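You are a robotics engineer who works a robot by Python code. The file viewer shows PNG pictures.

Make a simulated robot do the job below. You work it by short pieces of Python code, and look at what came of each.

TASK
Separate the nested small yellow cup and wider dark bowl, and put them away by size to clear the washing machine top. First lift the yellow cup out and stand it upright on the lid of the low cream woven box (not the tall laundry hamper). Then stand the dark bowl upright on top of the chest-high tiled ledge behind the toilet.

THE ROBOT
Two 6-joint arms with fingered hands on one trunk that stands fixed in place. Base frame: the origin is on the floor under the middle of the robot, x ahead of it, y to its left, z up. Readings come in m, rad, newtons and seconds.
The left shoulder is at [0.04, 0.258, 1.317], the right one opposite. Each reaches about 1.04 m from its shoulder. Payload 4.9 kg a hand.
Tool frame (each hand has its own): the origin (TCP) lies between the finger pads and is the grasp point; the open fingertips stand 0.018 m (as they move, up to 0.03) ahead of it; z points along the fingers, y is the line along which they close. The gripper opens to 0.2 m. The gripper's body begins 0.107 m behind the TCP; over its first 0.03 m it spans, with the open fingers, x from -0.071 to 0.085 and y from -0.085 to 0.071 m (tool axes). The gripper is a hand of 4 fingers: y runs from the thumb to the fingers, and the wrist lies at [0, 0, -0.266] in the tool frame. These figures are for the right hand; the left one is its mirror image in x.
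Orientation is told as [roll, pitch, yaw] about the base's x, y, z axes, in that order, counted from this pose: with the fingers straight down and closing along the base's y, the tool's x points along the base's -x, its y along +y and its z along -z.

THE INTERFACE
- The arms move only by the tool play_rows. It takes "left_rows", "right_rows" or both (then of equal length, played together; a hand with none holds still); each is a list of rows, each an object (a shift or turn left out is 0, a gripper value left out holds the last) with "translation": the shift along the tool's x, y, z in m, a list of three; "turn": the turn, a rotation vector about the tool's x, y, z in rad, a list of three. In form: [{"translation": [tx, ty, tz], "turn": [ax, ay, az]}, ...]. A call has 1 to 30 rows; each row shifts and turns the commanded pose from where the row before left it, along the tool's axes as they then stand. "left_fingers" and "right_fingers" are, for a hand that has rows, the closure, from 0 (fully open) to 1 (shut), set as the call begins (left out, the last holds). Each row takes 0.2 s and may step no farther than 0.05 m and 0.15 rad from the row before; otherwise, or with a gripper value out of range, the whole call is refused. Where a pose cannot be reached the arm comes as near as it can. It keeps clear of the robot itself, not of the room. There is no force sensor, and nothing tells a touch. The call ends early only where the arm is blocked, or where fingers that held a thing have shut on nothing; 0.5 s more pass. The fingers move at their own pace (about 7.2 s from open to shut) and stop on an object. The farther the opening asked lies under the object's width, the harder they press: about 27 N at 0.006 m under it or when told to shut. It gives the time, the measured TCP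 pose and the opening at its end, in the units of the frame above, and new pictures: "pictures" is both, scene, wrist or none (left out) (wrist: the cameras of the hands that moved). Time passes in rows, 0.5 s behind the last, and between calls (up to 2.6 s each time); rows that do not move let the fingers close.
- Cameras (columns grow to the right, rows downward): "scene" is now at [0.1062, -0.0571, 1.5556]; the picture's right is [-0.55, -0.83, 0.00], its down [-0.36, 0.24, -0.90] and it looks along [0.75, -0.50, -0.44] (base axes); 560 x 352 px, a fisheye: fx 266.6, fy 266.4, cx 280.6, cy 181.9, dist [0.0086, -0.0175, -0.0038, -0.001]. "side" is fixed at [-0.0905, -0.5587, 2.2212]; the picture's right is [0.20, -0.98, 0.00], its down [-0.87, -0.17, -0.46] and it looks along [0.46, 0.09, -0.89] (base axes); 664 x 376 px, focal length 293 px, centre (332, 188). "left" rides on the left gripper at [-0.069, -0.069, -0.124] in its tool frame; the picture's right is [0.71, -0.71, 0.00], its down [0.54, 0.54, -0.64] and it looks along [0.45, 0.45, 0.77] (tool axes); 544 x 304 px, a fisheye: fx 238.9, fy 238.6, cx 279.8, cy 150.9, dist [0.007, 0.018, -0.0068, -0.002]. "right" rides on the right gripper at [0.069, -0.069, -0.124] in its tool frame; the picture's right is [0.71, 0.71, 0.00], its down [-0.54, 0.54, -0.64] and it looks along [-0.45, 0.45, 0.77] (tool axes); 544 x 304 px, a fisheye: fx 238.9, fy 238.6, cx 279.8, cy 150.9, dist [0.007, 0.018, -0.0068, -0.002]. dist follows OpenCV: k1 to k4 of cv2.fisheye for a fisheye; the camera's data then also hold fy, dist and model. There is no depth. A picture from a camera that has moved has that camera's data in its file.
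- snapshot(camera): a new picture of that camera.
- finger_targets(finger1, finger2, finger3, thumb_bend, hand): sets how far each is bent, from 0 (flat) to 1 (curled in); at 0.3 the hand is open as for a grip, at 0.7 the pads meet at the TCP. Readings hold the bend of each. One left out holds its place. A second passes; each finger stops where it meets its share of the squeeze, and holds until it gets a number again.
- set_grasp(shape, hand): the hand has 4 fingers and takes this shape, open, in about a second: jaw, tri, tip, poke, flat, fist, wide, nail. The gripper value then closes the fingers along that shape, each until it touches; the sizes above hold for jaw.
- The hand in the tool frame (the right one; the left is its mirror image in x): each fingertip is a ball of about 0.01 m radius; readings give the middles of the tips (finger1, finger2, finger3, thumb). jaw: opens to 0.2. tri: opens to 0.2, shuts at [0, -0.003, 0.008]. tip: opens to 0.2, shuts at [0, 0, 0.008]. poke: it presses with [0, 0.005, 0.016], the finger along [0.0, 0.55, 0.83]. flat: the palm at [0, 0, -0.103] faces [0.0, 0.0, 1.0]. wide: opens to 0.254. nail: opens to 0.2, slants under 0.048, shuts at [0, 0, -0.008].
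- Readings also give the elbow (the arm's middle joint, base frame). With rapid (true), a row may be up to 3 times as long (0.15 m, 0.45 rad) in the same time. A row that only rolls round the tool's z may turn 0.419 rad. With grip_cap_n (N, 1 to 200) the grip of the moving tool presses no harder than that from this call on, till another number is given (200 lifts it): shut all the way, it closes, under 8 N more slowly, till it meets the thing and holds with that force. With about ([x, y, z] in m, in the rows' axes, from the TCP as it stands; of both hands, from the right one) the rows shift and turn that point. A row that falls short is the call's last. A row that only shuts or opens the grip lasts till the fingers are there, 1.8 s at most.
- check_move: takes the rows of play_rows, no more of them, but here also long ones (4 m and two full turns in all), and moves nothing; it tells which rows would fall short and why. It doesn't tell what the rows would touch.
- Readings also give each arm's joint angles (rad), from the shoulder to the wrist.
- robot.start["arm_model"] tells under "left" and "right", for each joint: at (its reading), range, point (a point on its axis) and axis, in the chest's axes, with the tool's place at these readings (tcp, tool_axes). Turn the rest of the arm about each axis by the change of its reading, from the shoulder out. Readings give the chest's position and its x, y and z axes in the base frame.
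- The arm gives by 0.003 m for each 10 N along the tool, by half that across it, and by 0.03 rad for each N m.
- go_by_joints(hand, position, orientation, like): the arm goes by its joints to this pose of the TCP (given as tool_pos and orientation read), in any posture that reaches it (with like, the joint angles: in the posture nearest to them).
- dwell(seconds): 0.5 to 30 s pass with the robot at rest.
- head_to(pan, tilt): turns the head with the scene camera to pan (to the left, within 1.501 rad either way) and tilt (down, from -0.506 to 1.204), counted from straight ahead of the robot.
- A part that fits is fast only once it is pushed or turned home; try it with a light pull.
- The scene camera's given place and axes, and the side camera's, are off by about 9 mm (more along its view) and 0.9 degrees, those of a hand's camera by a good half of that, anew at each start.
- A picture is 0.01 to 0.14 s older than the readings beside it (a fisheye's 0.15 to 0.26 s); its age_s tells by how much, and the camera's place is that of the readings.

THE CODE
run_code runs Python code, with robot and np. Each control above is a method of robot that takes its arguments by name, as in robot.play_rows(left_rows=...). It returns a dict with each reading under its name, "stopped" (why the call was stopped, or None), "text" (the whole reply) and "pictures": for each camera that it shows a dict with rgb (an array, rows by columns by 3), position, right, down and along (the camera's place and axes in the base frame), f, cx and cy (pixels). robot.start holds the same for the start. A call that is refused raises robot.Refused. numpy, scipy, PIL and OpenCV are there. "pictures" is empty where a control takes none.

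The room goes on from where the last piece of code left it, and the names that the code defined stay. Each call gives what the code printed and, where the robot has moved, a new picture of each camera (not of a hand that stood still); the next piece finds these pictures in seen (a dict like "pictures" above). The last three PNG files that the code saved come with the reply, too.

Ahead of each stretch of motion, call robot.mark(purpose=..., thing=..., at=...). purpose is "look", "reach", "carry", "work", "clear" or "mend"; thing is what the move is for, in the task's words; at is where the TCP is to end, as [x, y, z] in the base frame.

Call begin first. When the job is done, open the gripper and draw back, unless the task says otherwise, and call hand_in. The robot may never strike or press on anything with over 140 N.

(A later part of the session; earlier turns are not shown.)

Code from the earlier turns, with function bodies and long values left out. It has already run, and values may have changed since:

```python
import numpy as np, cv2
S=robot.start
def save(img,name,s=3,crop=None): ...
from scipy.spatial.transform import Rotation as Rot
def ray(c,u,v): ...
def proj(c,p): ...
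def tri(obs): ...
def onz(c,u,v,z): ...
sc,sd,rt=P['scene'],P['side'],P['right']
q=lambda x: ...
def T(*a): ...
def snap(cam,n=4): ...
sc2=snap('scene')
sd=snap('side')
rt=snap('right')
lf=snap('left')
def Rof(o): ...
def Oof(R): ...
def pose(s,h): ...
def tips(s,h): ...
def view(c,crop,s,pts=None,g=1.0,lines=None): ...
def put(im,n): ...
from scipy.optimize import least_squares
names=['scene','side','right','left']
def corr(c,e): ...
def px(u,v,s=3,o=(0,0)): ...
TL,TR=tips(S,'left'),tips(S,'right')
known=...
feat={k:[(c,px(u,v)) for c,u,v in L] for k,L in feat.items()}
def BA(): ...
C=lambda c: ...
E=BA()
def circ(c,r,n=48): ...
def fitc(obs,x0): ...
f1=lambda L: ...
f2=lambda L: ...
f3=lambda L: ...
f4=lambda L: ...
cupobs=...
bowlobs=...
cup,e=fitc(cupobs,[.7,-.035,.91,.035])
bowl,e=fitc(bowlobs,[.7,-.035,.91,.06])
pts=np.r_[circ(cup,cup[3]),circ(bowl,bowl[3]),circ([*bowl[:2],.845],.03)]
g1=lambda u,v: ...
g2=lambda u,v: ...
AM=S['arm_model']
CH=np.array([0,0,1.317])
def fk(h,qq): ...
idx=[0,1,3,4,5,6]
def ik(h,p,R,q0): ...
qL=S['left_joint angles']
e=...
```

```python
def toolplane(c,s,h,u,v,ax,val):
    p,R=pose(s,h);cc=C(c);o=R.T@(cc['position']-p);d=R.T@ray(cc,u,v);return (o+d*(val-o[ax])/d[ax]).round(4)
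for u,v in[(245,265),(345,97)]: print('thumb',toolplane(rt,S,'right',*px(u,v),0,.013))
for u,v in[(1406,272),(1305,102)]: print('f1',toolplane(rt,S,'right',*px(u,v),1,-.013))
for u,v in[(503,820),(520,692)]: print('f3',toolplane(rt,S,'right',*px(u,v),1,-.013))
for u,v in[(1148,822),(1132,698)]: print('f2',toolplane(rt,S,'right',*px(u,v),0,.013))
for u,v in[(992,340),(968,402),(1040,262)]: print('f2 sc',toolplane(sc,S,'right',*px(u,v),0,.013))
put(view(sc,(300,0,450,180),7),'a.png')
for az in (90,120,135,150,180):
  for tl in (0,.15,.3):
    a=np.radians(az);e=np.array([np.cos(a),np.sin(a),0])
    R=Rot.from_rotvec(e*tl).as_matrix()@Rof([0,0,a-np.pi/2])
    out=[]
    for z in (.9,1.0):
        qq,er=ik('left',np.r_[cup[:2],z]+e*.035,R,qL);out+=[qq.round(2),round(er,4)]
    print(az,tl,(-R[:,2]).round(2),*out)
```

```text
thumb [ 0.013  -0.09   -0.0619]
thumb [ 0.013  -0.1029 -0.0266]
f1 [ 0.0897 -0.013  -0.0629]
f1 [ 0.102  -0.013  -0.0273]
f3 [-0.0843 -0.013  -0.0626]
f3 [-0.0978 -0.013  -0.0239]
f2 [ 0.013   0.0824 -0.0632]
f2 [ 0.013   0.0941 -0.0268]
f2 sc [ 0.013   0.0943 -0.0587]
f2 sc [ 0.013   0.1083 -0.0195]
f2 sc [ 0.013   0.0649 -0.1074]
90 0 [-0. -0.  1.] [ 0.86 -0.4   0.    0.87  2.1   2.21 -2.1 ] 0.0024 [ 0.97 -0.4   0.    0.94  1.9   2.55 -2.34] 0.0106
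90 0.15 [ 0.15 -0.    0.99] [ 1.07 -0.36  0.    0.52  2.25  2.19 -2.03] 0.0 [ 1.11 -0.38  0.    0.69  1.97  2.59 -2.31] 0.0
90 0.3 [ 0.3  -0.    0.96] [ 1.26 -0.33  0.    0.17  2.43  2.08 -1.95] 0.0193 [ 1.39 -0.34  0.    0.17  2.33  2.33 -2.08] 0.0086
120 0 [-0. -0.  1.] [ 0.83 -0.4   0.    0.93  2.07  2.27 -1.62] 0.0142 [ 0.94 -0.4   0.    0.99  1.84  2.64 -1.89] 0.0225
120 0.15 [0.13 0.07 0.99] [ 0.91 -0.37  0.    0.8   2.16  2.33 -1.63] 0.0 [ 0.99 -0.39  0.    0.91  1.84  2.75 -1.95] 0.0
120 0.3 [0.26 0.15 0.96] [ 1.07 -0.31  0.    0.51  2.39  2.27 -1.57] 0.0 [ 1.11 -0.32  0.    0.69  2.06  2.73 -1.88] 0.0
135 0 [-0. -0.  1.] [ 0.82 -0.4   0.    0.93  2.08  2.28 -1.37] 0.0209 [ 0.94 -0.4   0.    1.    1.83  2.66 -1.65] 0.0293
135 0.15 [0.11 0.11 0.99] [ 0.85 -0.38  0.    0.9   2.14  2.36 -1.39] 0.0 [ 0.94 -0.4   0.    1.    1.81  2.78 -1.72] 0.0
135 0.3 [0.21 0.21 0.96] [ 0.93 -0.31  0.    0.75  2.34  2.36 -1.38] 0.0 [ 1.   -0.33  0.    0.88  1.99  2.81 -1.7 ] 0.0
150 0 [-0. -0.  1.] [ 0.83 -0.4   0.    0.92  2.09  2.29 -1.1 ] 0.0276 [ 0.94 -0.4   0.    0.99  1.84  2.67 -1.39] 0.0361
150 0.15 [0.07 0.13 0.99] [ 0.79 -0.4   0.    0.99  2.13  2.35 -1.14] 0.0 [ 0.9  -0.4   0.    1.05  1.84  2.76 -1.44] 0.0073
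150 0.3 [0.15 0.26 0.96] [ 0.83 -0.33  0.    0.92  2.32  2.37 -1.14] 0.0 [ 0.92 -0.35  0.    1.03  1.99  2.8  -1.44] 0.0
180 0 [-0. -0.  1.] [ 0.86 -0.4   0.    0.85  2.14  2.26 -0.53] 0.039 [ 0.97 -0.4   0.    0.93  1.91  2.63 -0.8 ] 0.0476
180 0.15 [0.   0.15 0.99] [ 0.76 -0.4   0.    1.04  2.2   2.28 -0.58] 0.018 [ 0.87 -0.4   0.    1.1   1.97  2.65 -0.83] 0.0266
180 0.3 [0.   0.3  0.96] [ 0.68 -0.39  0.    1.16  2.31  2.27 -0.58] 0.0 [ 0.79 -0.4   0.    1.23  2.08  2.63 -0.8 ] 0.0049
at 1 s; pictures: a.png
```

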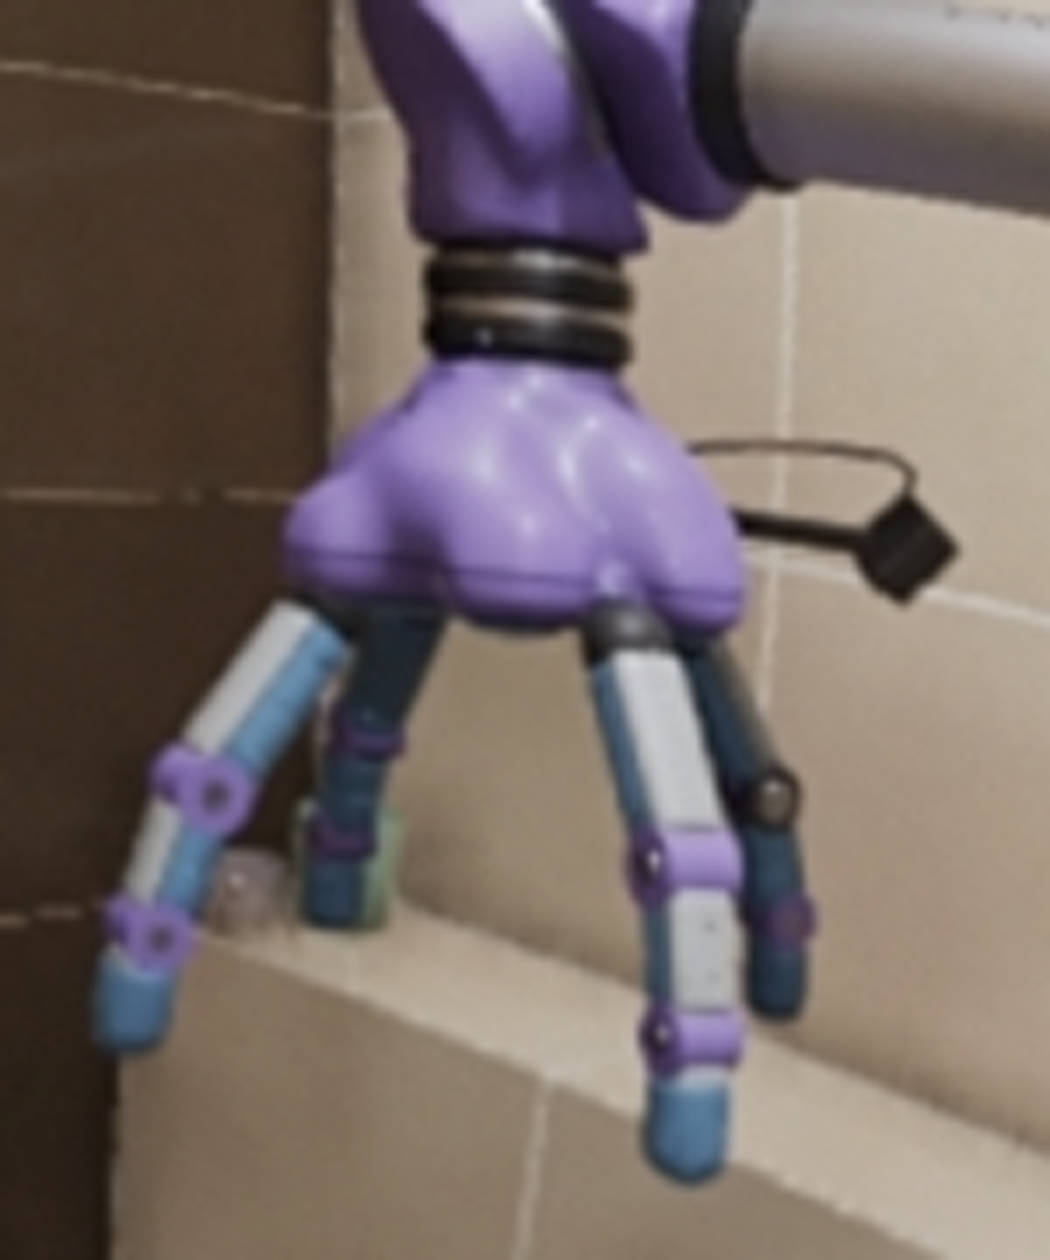

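```python
from scipy.spatial.transform import Slerp
from math import comb
def bez(Pts,s):
    n=len(Pts)-1;return sum(comb(n,i)*s**i*(1-s)**(n-i)*np.array(p,float) for i,p in enumerate(Pts))
def ease(n):
    t=np.arange(1,n+1)/n;return .35*t+.65*(t*t*(3-2*t))
def path(Pts,Ra,Rb,n,rs=lambda s:s):
    sl=Slerp([0,1],Rot.from_matrix([Ra,Rb]));return [(bez(Pts,s),sl(np.clip(rs(s),0,1)).as_matrix()) for s in ease(n)]
def rows(p,R,W):
    out=[]
    for a,B in W:
        out.append({'translation':(R.T@(a-p)).tolist(),'turn':Rot.from_matrix(R.T@B).as_rotvec().tolist()});p,R=a,B
    return out
cmd={'left':(np.array([.6038,.2584,.8927]),Rof([.001,-.0045,0])),'right':(np.array([.4305,-.4896,1.400]),Rof([0,0,-.4026]))}
last=S
def go(h,W,fing=None,**k):
    global last
    a={h+'_rows':rows(*cmd[h],W)}
    if fing is not None: a[h+'_fingers']=fing
    r=robot.play_rows(**a,**k);cmd[h]=W[-1];last=r;rep(r,h);return r
def rep(r,h):
    p,R=pose(r,h)
    print('stopped',r['stopped'],'t',r['time'],'pos',p,'ori',r[h+'_orientation'],'err',(p-cmd[h][0]).round(4),Rot.from_matrix(R@cmd[h][1].T).as_rotvec().round(3))
    print(' gap',r[h+'_finger_gap'],r[h+'_bend'],r[h+'_fingertips'],'q',r[h+'_joint angles'])
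bx=np.array([np.cos(-.1),np.sin(-.1),0]);by=np.array([-bx[1],bx[0],0]);b0=np.array([.728,.160,0])
def boxd(p):
    u=(p-b0)@bx;v=(p-b0)@by
    return np.linalg.norm([max(-u,0,u-.42),max(-v,0,v-.32),max(p[2]-1.103,0)])
def handpts(h,p,R,r=.11):
    sx=-1 if h=='left' else 1
    L=[([.069*sx,-.069,-.124],.025),([0,0,-.13],.08),([0,0,-.266],.075)]
    for d in([1,0],[-1,0],[0,1],[0,-1]): L+=[([d[0]*r,d[1]*r,.008],.012),([d[0]*.09,d[1]*.09,-.06],.015)]
    return [(p+R@np.array(a),b) for a,b in L]
def sim(h,W,q0,r=.11):
    for p,R in W:
        q0,e=ik(h,p,R,q0);hp=handpts(h,p,R,r)
        print(p.round(3),q0.round(2),round(e,4),'box',round(min(boxd(a)-b for a,b in hp),3),'low',round(min(a[2]-b for a,b in hp),3))
def Rg(az,tl):
    a=np.radians(az);e=np.array([np.cos(a),np.sin(a),0]);return Rot.from_rotvec(e*tl).as_matrix()@Rof([0,0,a-np.pi/2])
RC=Rg(165,.21)
W=path([cmd['left'][0],[.57,.13,.89],[.60,-.035,.97],[.70,-.035,1.0]],cmd['left'][1],RC,16)
sim('left',W,qL)
print(robot.check_move(left_rows=rows(*cmd['left'],W))['text'])
```

```text
[0.601 0.247 0.893] [ 0.46 -0.03  0.    1.6   1.82  2.86 -2.83] 0.0021 box 0.014 low 0.872
[0.598 0.23  0.893] [ 0.45 -0.07  0.    1.61  1.79  2.86 -2.77] 0.0048 box 0.017 low 0.872
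[0.594 0.209 0.895] [ 0.45 -0.12  0.    1.61  1.74  2.86 -2.7 ] 0.0077 box 0.02 low 0.873
[0.592 0.183 0.899] [ 0.45 -0.18  0.    1.61  1.69  2.86 -2.61] 0.0104 box 0.023 low 0.876
[0.59  0.154 0.905] [ 0.46 -0.25  0.    1.6   1.64  2.86 -2.52] 0.0123 box 0.025 low 0.88
[0.592 0.124 0.913] [ 0.48 -0.31  0.    1.57  1.59  2.86 -2.4 ] 0.0132 box 0.026 low 0.886
[0.595 0.093 0.923] [ 0.5  -0.37  0.    1.53  1.56  2.86 -2.27] 0.0132 box 0.029 low 0.894
[0.602 0.064 0.934] [ 0.55 -0.4   0.    1.48  1.57  2.86 -2.13] 0.0122 box 0.038 low 0.903
[0.611 0.037 0.946] [ 0.62 -0.4   0.    1.39  1.63  2.86 -1.96] 0.0139 box 0.05 low 0.913
[0.623 0.013 0.958] [ 0.69 -0.4   0.    1.31  1.68  2.86 -1.81] 0.0154 box 0.062 low 0.922
[ 0.636 -0.005  0.969] [ 0.75 -0.4   0.    1.23  1.73  2.86 -1.67] 0.0155 box 0.071 low 0.932
[ 0.651 -0.019  0.979] [ 0.81 -0.4   0.    1.15  1.86  2.76 -1.45] 0.0141 box 0.077 low 0.94
[ 0.666 -0.028  0.987] [ 0.86 -0.4   0.    1.08  1.96  2.67 -1.26] 0.01 box 0.08 low 0.946
[ 0.68  -0.033  0.993] [ 0.91 -0.4   0.    1.03  2.03  2.6  -1.12] 0.0044 box 0.082 low 0.952
[ 0.691 -0.035  0.997] [ 0.94 -0.4   0.    0.98  2.1   2.54 -1.  ] 0.0 box 0.081 low 0.955
[ 0.7   -0.035  1.   ] [ 0.97 -0.39  0.    0.93  2.15  2.5  -0.92] 0.0 box 0.08 low 0.957
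left hand would fall short: row 2, 4, 5, 6, 7, 8, 9, 10, 11, 12, 13, 14, 15, 16 (row 2: joint 5 at its end (1 is at the shoulder); short by 0.018 m and 0.052 rad; no clear posture reaches the last pose from here; it does with the tool turned by [-0.244, 0.07, 0.0] rad about the base axes)
left fingertips at the last pose, as now bent (base frame): [[0.728, 0.067, 0.969], [0.594, -0.008, 0.992], [0.672, -0.141, 1.015], [0.806, -0.065, 0.992]]
at 1 s; pictures: scene, side
```

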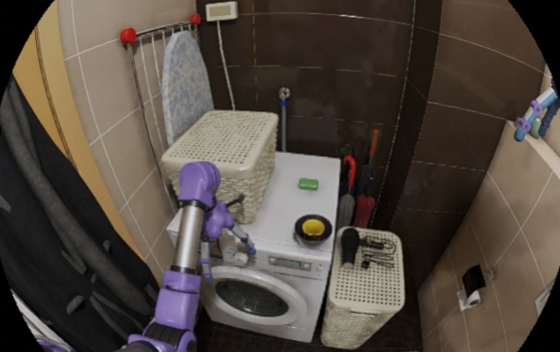

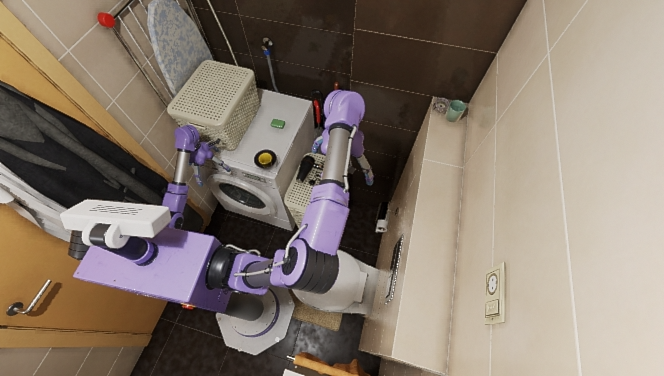

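```python
def orth(R): return Rot.from_matrix(R).as_matrix()
def jpath(h,Q,n): 
    return [(lambda f:(f[0],orth(f[1])))(fk(h,bez(Q,s))) for s in ease(n)]
qL=np.array(qL)
for az,tl,z,off in[(165,.21,1.0,0),(165,.21,.915,0),(165,.3,1.0,0),(165,.3,.915,0),(165,.4,1.0,0),(165,.4,.915,0),(150,.35,1.0,0),(150,.35,.915,0),(120,.2,1.0,.035),(120,.3,1.0,.035)]:
    a=np.radians(az)
    qq,e=ik('left',np.array([.7+off*np.cos(a),-.035+off*np.sin(a),z]),Rg(az,tl),qL)
    W=jpath('left',[qL,qq],14)
    print(az,tl,z,qq.round(2),round(e,4),robot.check_move(left_rows=rows(*cmd['left'],W))['text'].split('\n')[0])
```

```text
165 0.21 1.0 [ 0.97 -0.39  0.    0.93  2.15  2.5  -0.92] 0.0 left hand would fall short: row 12, 13, 14 (row 12: the arm would meet the robot's body; short by 0.023 m and 0.07 rad; no clear posture reaches the last pose from here; it does with the tool turned by [-0.244, 0.07, 0.0] rad about the base axes)
165 0.21 0.915 [ 0.9  -0.37  0.    0.85  2.34  2.22 -0.76] 0.0 left hand would fall short: row 12, 13, 14 (row 12: the arm would meet the robot's body; short by 0.024 m and 0.087 rad; no clear posture reaches the last pose from here)
165 0.3 1.0 [ 0.97 -0.35  0.    0.94  2.27  2.49 -0.91] 0.0 left hand would fall short: row 14 (row 14: the arm would meet the robot's body; short by 0.01 m and 0.035 rad; no clear posture reaches the last pose from here; it does with the tool turned by [-0.454, -0.244, 0.105] rad about the base axes)
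165 0.3 0.915 [ 0.89 -0.34  0.    0.85  2.45  2.21 -0.76] 0.0 left hand would fall short: row 14 (row 14: the arm would meet the robot's body; short by 0.012 m and 0.035 rad; no clear posture reaches the last pose from here; it does with the tool turned by [-0.454, -0.244, 0.105] rad about the base axes)
165 0.4 1.0 [ 0.96 -0.31  0.    0.94  2.42  2.47 -0.89] 0.0 every row is in reach
165 0.4 0.915 [ 0.89 -0.3   0.    0.84  2.58  2.2  -0.76] 0.0 every row is in reach
150 0.35 1.0 [ 1.06 -0.32  0.    0.76  2.37  2.49 -1.15] 0.0 every row is in reach
150 0.35 0.915 [ 1.02 -0.31  0.    0.64  2.55  2.19 -1.  ] 0.0 every row is in reach
120 0.2 1.0 [ 1.02 -0.37  0.    0.85  1.89  2.76 -1.94] 0.0 left hand would fall short: row 14 (row 14: the arm would meet the robot's body; short by 0.012 m and 0.017 rad; no clear posture reaches the last pose from here; it does with the tool turned by [-0.436, -0.262, 0.105] rad about the base axes)
120 0.3 1.0 [ 1.11 -0.32  0.    0.69  2.05  2.73 -1.89] 0.0 every row is in reach
at 1 s; pictures: scene, side
```

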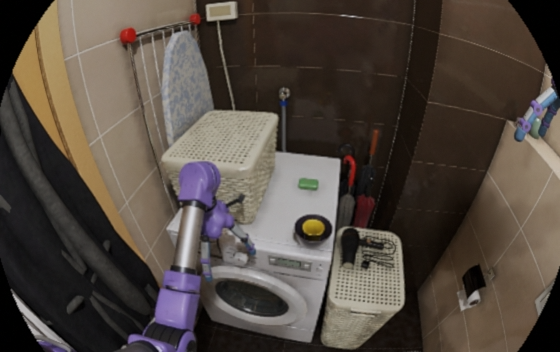

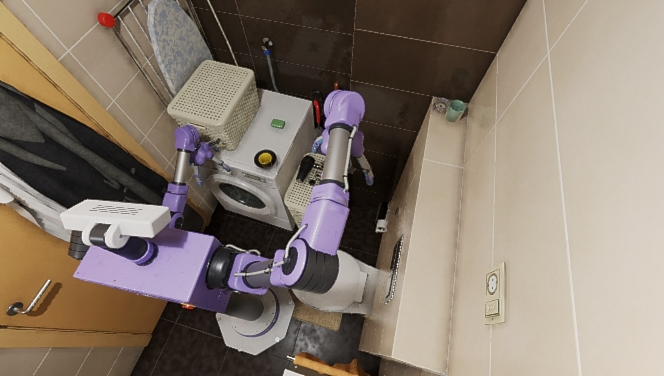

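```python
RC=Rg(158,.38)
pA=np.r_[cup[:2],.99]-RC[:,2]*.018
qA,e=ik('left',pA,RC,qL);print(qA,e)
q1=qL+np.array([-.06,-.25,0,.12,.15,-.15,.3]);q2=np.array([.55,-.33,0,1.55,2.2,2.65,-1.7])
W=jpath('left',[qL,q1,q2,qA],18)
sim('left',W,qL)
rr=rows(*cmd['left'],W);print(max(np.linalg.norm(x['translation']) for x in rr),max(np.linalg.norm(x['turn']) for x in rr))
print(robot.check_move(left_rows=rr)['text'])
sim('left',[(pA,RC),(pA-[0,0,.087],RC)],qA,.146)
```

```text
[ 1.02323584 -0.29983643  0.          0.85070646  2.39042935  2.50650818
 -1.03138041] 1.8019889222570195e-12
[0.604 0.246 0.893] [ 0.46 -0.02  0.    1.61  1.86  2.85 -2.84] 0.0 box 0.011 low 0.871
[0.604 0.229 0.895] [ 0.46 -0.04  0.    1.62  1.88  2.83 -2.8 ] 0.0 box 0.009 low 0.87
[0.604 0.21  0.898] [ 0.45 -0.07  0.    1.63  1.9   2.82 -2.75] 0.0 box 0.007 low 0.869
[0.605 0.188 0.902] [ 0.45 -0.11  0.    1.63  1.92  2.8  -2.68] 0.0 box 0.005 low 0.869
[0.607 0.164 0.907] [ 0.46 -0.14  0.    1.63  1.95  2.77 -2.59] 0.0 box 0.001 low 0.87
[0.61  0.14  0.913] [ 0.47 -0.17  0.    1.63  1.99  2.75 -2.49] 0.0 box -0.003 low 0.872
[0.615 0.116 0.921] [ 0.48 -0.2   0.    1.61  2.02  2.73 -2.37] 0.0 box 0.006 low 0.875
[0.622 0.093 0.929] [ 0.51 -0.23  0.    1.58  2.06  2.7  -2.23] 0.0 box 0.017 low 0.879
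[0.629 0.07  0.938] [ 0.54 -0.25  0.    1.53  2.1   2.68 -2.09] 0.0 box 0.024 low 0.886
[0.639 0.049 0.947] [ 0.59 -0.27  0.    1.47  2.14  2.66 -1.94] 0.0 box 0.033 low 0.894
[0.649 0.03  0.956] [ 0.64 -0.29  0.    1.41  2.19  2.64 -1.78] 0.0 box 0.036 low 0.905
[0.659 0.013 0.965] [ 0.7  -0.3   0.    1.33  2.23  2.61 -1.63] 0.0 box 0.039 low 0.917
[ 0.67  -0.001  0.974] [ 0.76 -0.3   0.    1.24  2.26  2.59 -1.49] 0.0 box 0.044 low 0.921
[ 0.679 -0.012  0.982] [ 0.82 -0.31  0.    1.15  2.3   2.57 -1.36] 0.0 box 0.05 low 0.925
[ 0.688 -0.019  0.99 ] [ 0.88 -0.31  0.    1.06  2.33  2.55 -1.25] 0.0 box 0.055 low 0.931
[ 0.694 -0.024  0.997] [ 0.94 -0.3   0.    0.97  2.36  2.53 -1.16] 0.0 box 0.06 low 0.937
[ 0.7   -0.027  1.002] [ 0.99 -0.3   0.    0.9   2.38  2.52 -1.08] 0.0 box 0.063 low 0.942
[ 0.703 -0.028  1.007] [ 1.02 -0.3   0.    0.85  2.39  2.51 -1.03] 0.0 box 0.066 low 0.946
0.025681043823567888 0.11138040235113938
left hand would fall short: row 8, 9, 10, 11, 12, 13, 14, 15, 16, 17, 18 (row 8: the arm would meet the robot's body; short by 0.009 m and 0.035 rad; another posture of the arm reaches the last pose)
left fingertips at the last pose, as now bent (base frame): [[0.741, 0.064, 0.958], [0.6, 0.01, 0.999], [0.664, -0.126, 1.04], [0.804, -0.072, 0.999]]
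[ 0.703 -0.028  1.007] [ 1.02 -0.3   0.    0.85  2.39  2.51 -1.03] 0.0 box 0.05 low 0.933
[ 0.703 -0.028  0.92 ] [ 0.96 -0.29  0.    0.74  2.57  2.22 -0.89] 0.0 box 0.039 low 0.846
at 1 s; pictures: scene, side
```

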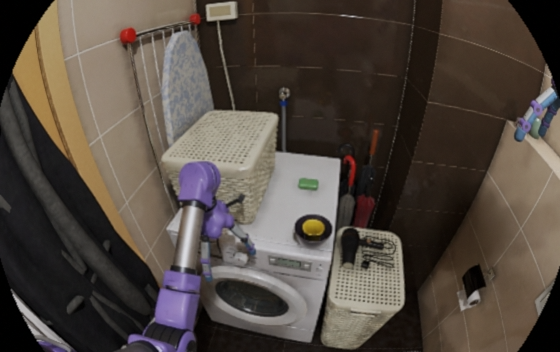

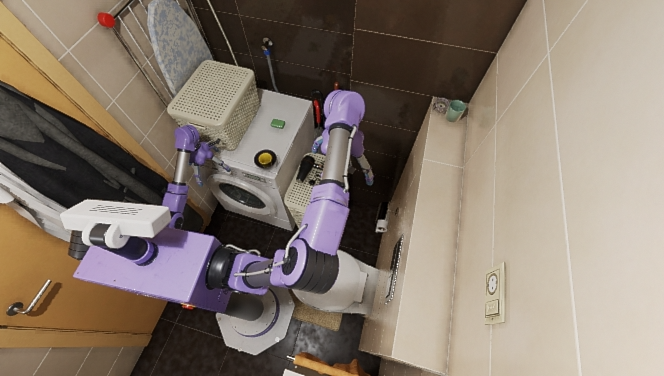

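```python
def boxd(p):
    ins=np.clip((1.06-p[2])/.22,0,1)*.028
    u=(p-b0)@bx;v=(p-b0)@by;rc=.03
    d=np.hypot(max(ins+rc-u,0,u-.42+rc),max(ins+rc-v,0,v-.32+rc))-rc
    return np.hypot(max(d,0),max(p[2]-1.103,0))
lim=[]
for a in(.4,.5,.6,.7,.8,.9,1.0,1.2,1.4):
    qq=np.array([a,-.12,0,1.0,2.2,2.4,-2]);W=jpath('left',[qL,qq],8)
    vals=np.arange(-.14,-.40,-.0125)
    for v in vals:
        qq[1]=v;f=fk('left',qq);W.append((f[0],orth(f[1])))
    t=robot.check_move(left_rows=rows(*cmd['left'],W))['text'].split('\n')[0]
    import re
    m=re.search(r'\(row (\d+)',t);k=int(m.group(1))-9 if m else len(vals)
    lim.append((a,vals[k-1]));print(a,vals[k-1].round(3),t[t.find('('):][:90])
```

```text
0.4 -0.19 (row 14: the arm would meet the robot's body; short by 0.011 m and 0.017 rad; no clear pos
0.5 -0.215 (row 16: the arm would meet the robot's body; short by 0.006 m and 0.0 rad; no clear postu
0.6 -0.253 (row 19: the arm would meet the robot's body; short by 0.009 m and 0.017 rad; no clear pos
0.7 -0.278 (row 21: the arm would meet the robot's body; short by 0.009 m and 0.017 rad; no clear pos
0.8 -0.303 (row 23: the arm would meet the robot's body; short by 0.008 m and 0.017 rad; no clear pos
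0.9 -0.328 (row 25: the arm would meet the robot's body; short by 0.008 m and 0.017 rad; no clear pos
1.0 -0.353 (row 27: the arm would meet the robot's body; short by 0.01 m and 0.017 rad; no clear post
1.2 -0.39 h
1.4 -0.39 h
at 1 s; pictures: scene, side
```

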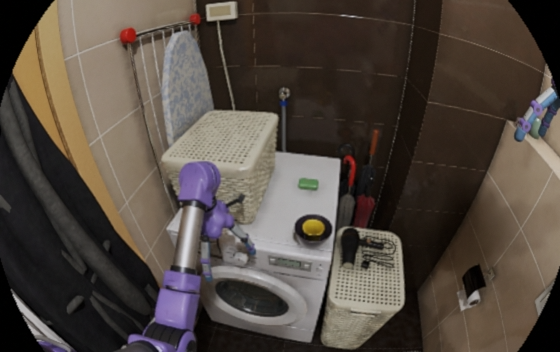

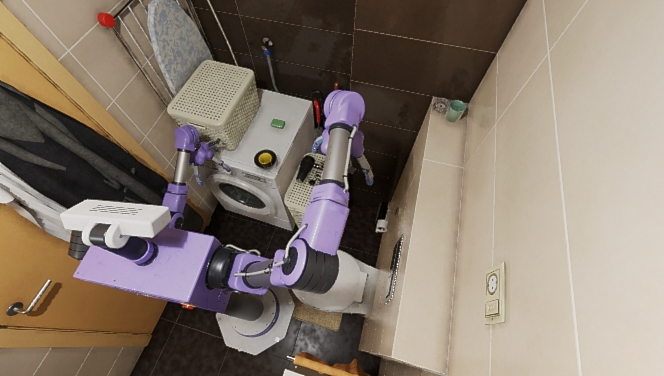

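```python
LIM=np.array(lim)
q2lim=lambda a:np.interp(a,LIM[:,0],LIM[:,1])
def bowld(p): return np.hypot(max(np.hypot(*(p[:2]-bowl[:2]))-.06,0),max(p[2]-.91,0))
RC=Rg(148,.33)
pA=np.r_[cup[:2],.995]-RC[:,2]*.018
qA,e=ik('left',pA,RC,qL);print(qA,e)
sim('left',[(pA,RC),(pA-[0,0,.095],RC)],qA,.146)
def full(x): z=np.zeros(7);z[idx]=x;return z
def cost(x):
    Q=[qL,full(x[:6]),full(x[6:]),qA];r=list(.02*(x[:6]-(2*qL+qA)[idx]/3))+list(.02*(x[6:]-(qL+2*qA)[idx]/3))
    for s in np.linspace(.08,.92,12):
        qq=bez(Q,s);p,R,_=fk('left',qq);hp=handpts('left',p,R)
        r+=[max(0,.036-boxd(a)+b) for a,b in hp]+[max(0,.03-bowld(a)+b) for a,b in hp]+[max(0,.87-a[2]+b) for a,b in hp]
        r+=[max(0,q2lim(qq[0])+.02-qq[1]),max(0,qq[5]-2.84)]
    return np.array(r)
o=least_squares(cost,np.r_[(2*qL+qA)[idx]/3,(qL+2*qA)[idx]/3])
W=jpath('left',[qL,full(o.x[:6]),full(o.x[6:]),qA],17);W[-1]=(pA,RC)
sim('left',W,qL)
print([round(min(bowld(a)-b for a,b in handpts('left',*w)),3) for w in W])
rr=rows(*cmd['left'],W);print(max(np.linalg.norm(x['translation']) for x in rr),max(np.linalg.norm(x['turn']) for x in rr))
print(robot.check_move(left_rows=rr)['text'])
```

```text
[ 1.09746126 -0.31627479  0.          0.7363785   2.3312458   2.51809524
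 -1.20689922] 9.936404339410467e-12
[ 0.704 -0.029  1.012] [ 1.1  -0.32  0.    0.74  2.33  2.52 -1.21] 0.0 box 0.07 low 0.945
[ 0.704 -0.029  0.917] [ 1.04 -0.3   0.    0.6   2.54  2.19 -1.03] 0.0 box 0.056 low 0.85
[0.602 0.24  0.894] [ 0.46 -0.02  0.    1.61  1.87  2.85 -2.82] 0.0 box 0.034 low 0.87
[0.601 0.216 0.897] [ 0.45 -0.06  0.    1.63  1.89  2.84 -2.76] 0.0 box 0.032 low 0.868
[0.601 0.188 0.902] [ 0.45 -0.09  0.    1.64  1.93  2.83 -2.68] 0.0 box 0.031 low 0.867
[0.604 0.16  0.909] [ 0.46 -0.13  0.    1.63  1.97  2.82 -2.59] 0.0 box 0.035 low 0.868
[0.609 0.131 0.918] [ 0.48 -0.16  0.    1.61  2.01  2.8  -2.48] 0.0 box 0.039 low 0.871
[0.617 0.104 0.928] [ 0.52 -0.19  0.    1.57  2.05  2.79 -2.37] 0.0 box 0.041 low 0.878
[0.628 0.078 0.94 ] [ 0.57 -0.22  0.    1.51  2.09  2.77 -2.25] 0.0 box 0.039 low 0.887
[0.64  0.056 0.952] [ 0.63 -0.24  0.    1.43  2.13  2.75 -2.12] 0.0 box 0.036 low 0.898
[0.653 0.036 0.964] [ 0.69 -0.25  0.    1.34  2.17  2.73 -1.99] 0.0 box 0.035 low 0.912
[0.666 0.02  0.976] [ 0.77 -0.27  0.    1.24  2.21  2.7  -1.86] 0.0 box 0.037 low 0.927
[0.677 0.007 0.986] [ 0.84 -0.28  0.    1.14  2.24  2.67 -1.73] 0.0 box 0.041 low 0.934
[ 0.686 -0.003  0.995] [ 0.9  -0.28  0.    1.04  2.26  2.64 -1.61] 0.0 box 0.047 low 0.94
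[ 0.693 -0.011  1.002] [ 0.96 -0.29  0.    0.95  2.28  2.61 -1.5 ] 0.0 box 0.054 low 0.945
[ 0.698 -0.018  1.007] [ 1.01 -0.3   0.    0.88  2.3   2.59 -1.4 ] 0.0 box 0.061 low 0.95
[ 0.701 -0.023  1.01 ] [ 1.05 -0.3   0.    0.81  2.32  2.56 -1.32] 0.0 box 0.068 low 0.953
[ 0.703 -0.027  1.011] [ 1.08 -0.31  0.    0.77  2.33  2.54 -1.25] 0.0 box 0.073 low 0.956
[ 0.704 -0.029  1.012] [ 1.1  -0.32  0.    0.74  2.33  2.52 -1.21] 0.0 box 0.077 low 0.957
[np.float64(0.118), np.float64(0.097), np.float64(0.072), np.float64(0.047), np.float64(0.029), np.float64(0.03), np.float64(0.044), np.float64(0.057), np.float64(0.059), np.float64(0.056), np.float64(0.056), np.float64(0.058), np.float64(0.061), np.float64(0.063), np.float64(0.064), np.float64(0.064), np.float64(0.064)]
0.030472419604931793 0.09057477179750624
every row is in reach
left fingertips at the last pose, as now bent (base frame): [[0.758, 0.056, 0.969], [0.609, 0.027, 1.004], [0.647, -0.12, 1.04], [0.796, -0.09, 1.004]]
at 1 s; pictures: scene, side
```

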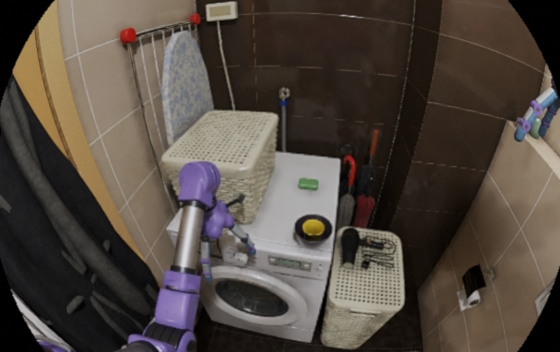

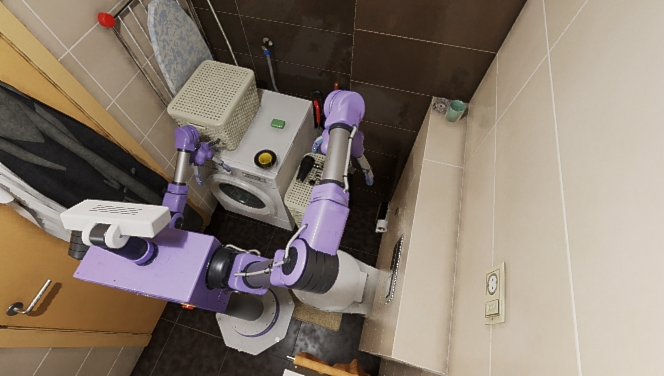

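```python
robot.mark(purpose="reach",thing="yellow cup",at=[.704,-.029,.92])
r=go('left',W)
r=robot.set_grasp(shape='tip',hand='left');rep(r,'left');sA=r
def snapn(cam,n=3):
    c=snap(cam,n);c['name']=cam;return c
lA=snapn('left');scA=snapn('scene');sdA=snapn('side')
pts=np.r_[circ(cup,cup[3]),circ(bowl,bowl[3]),tips(r,'left')]
put(view(C(lA),(0,0,544,304),3,pts,g=.8),'a.png')
put(np.hstack([view(C(scA),(240,130,380,270),6,pts),view(C(sdA),(195,70,335,210),6,pts)]),'b.png')
```

```text
stopped None t 5.3 pos [ 0.7038 -0.031   1.0121] ori [0.003, 0.334, 1.011] err [ 0.0001 -0.0015  0.0001] [-0.002  0.005 -0.002]
 gap 0.1999 [0.3, 0.3, 0.3, 0.3] [[-0.1101, -0.0002, 0.0088], [-0.0004, 0.1099, 0.0081], [0.11, -0.0003, 0.0082], [0.0002, -0.1101, 0.0078]] q [1.103, -0.314, 0.0, 0.724, 2.346, 2.508, -1.199]
stopped None t 6.2 pos [ 0.704  -0.0308  1.0119] ori [0.001, 0.334, 1.011] err [ 0.0003 -0.0013 -0.0001] [-0.003  0.003 -0.002]
 gap 0.1999 [0.0, 0.3, 0.0, 0.3] [[-0.1426, 0.0005, -0.0093], [-0.0004, 0.1099, 0.0081], [0.1424, -0.0003, -0.0095], [0.0002, -0.1101, 0.0078]] q [1.101, -0.314, 0.0, 0.726, 2.346, 2.508, -1.201]
at 6 s; pictures: scene, left, side, a.png, b.png
```

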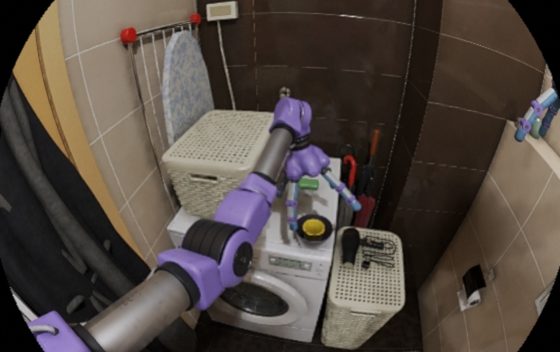

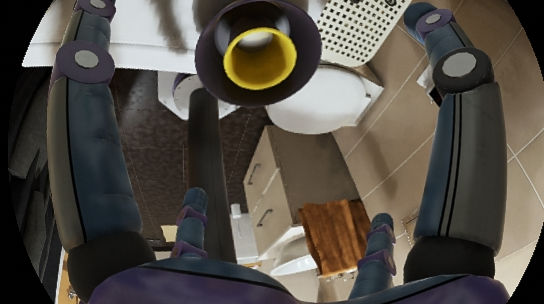

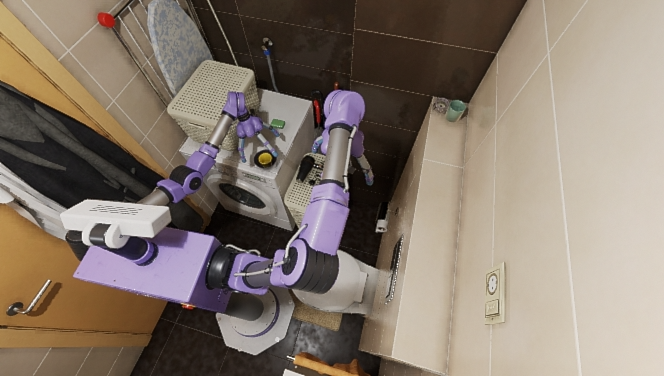

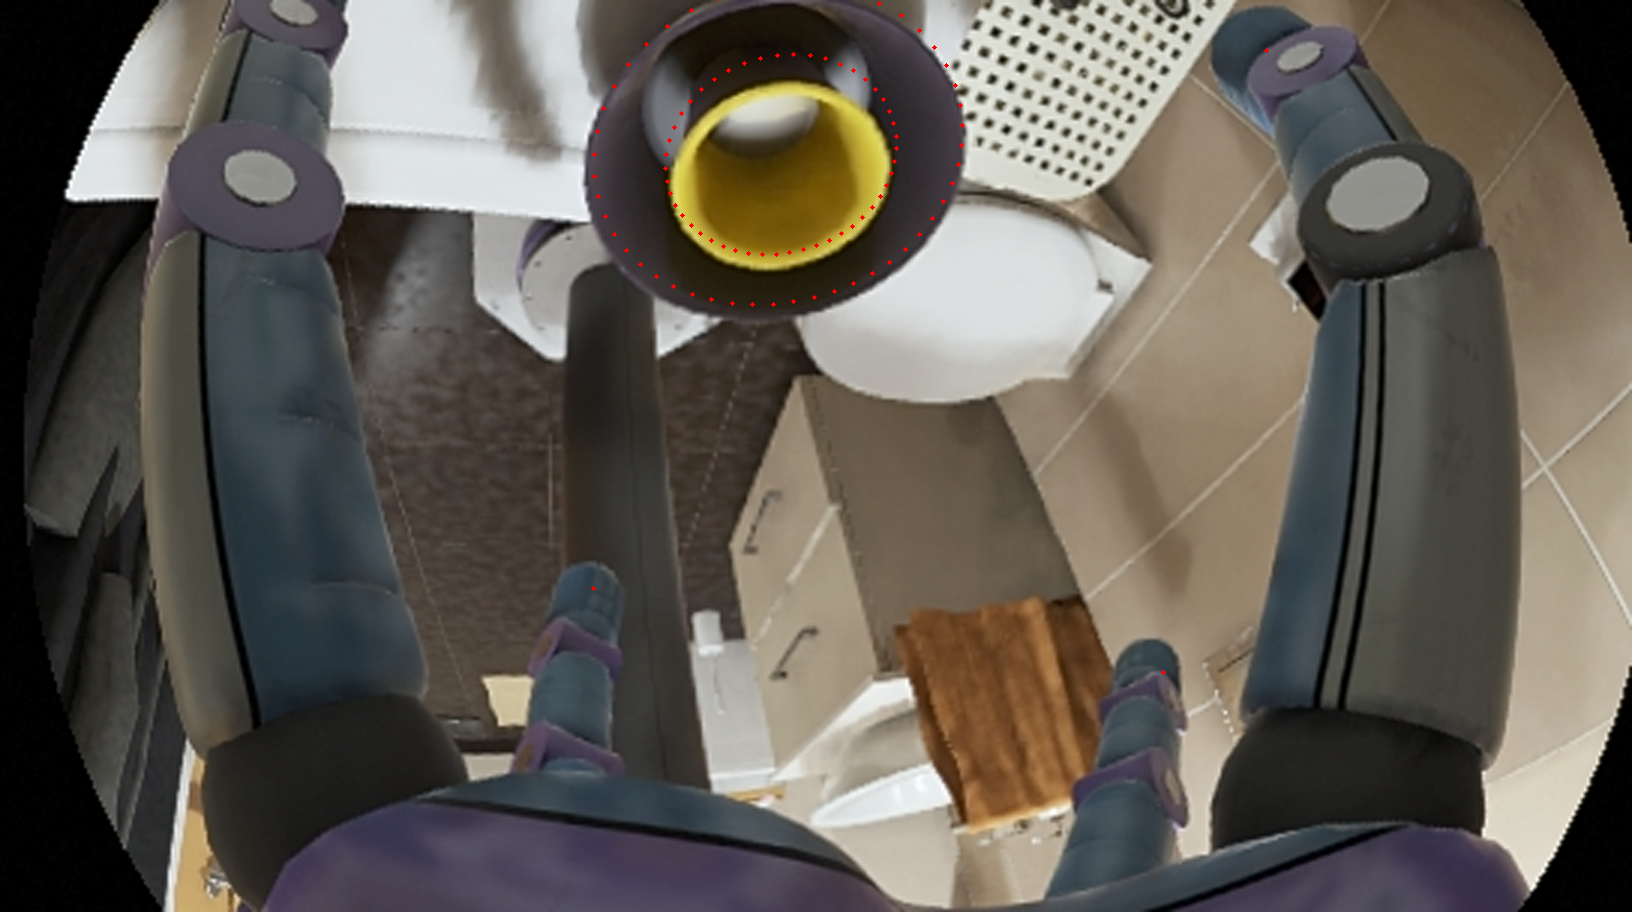

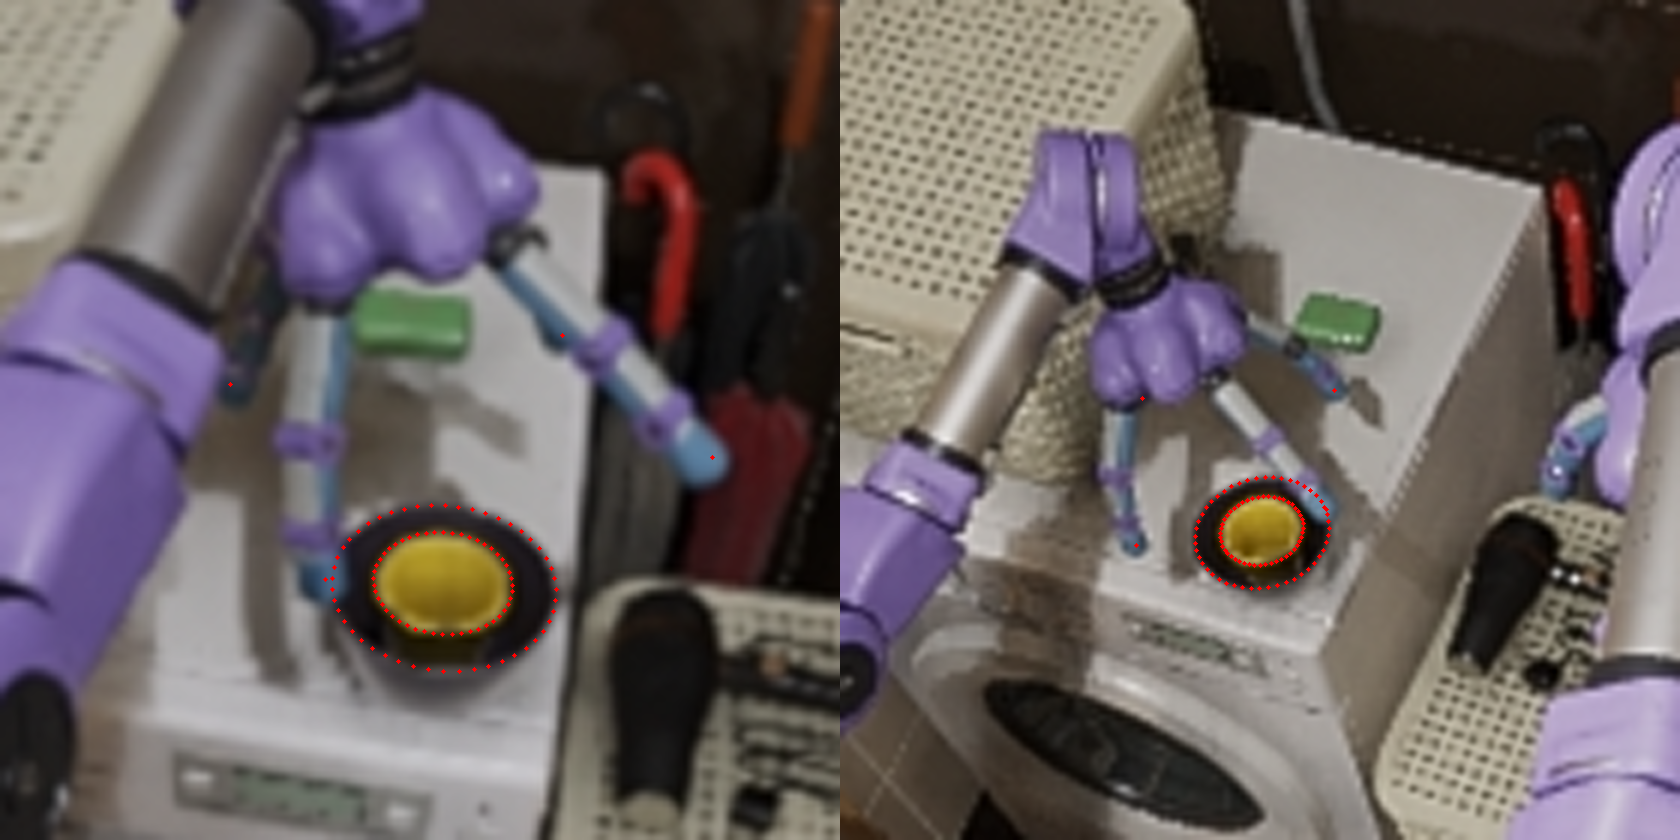

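```python
put(view(lA,(180,0,340,120),10,g=.6),'a.png')
put(np.hstack([view(scA,(160,170,300,310),6),view(sdA,(165,110,305,250),6)]),'b.png')
```

```text
at 6 s; pictures: a.png, b.png
```

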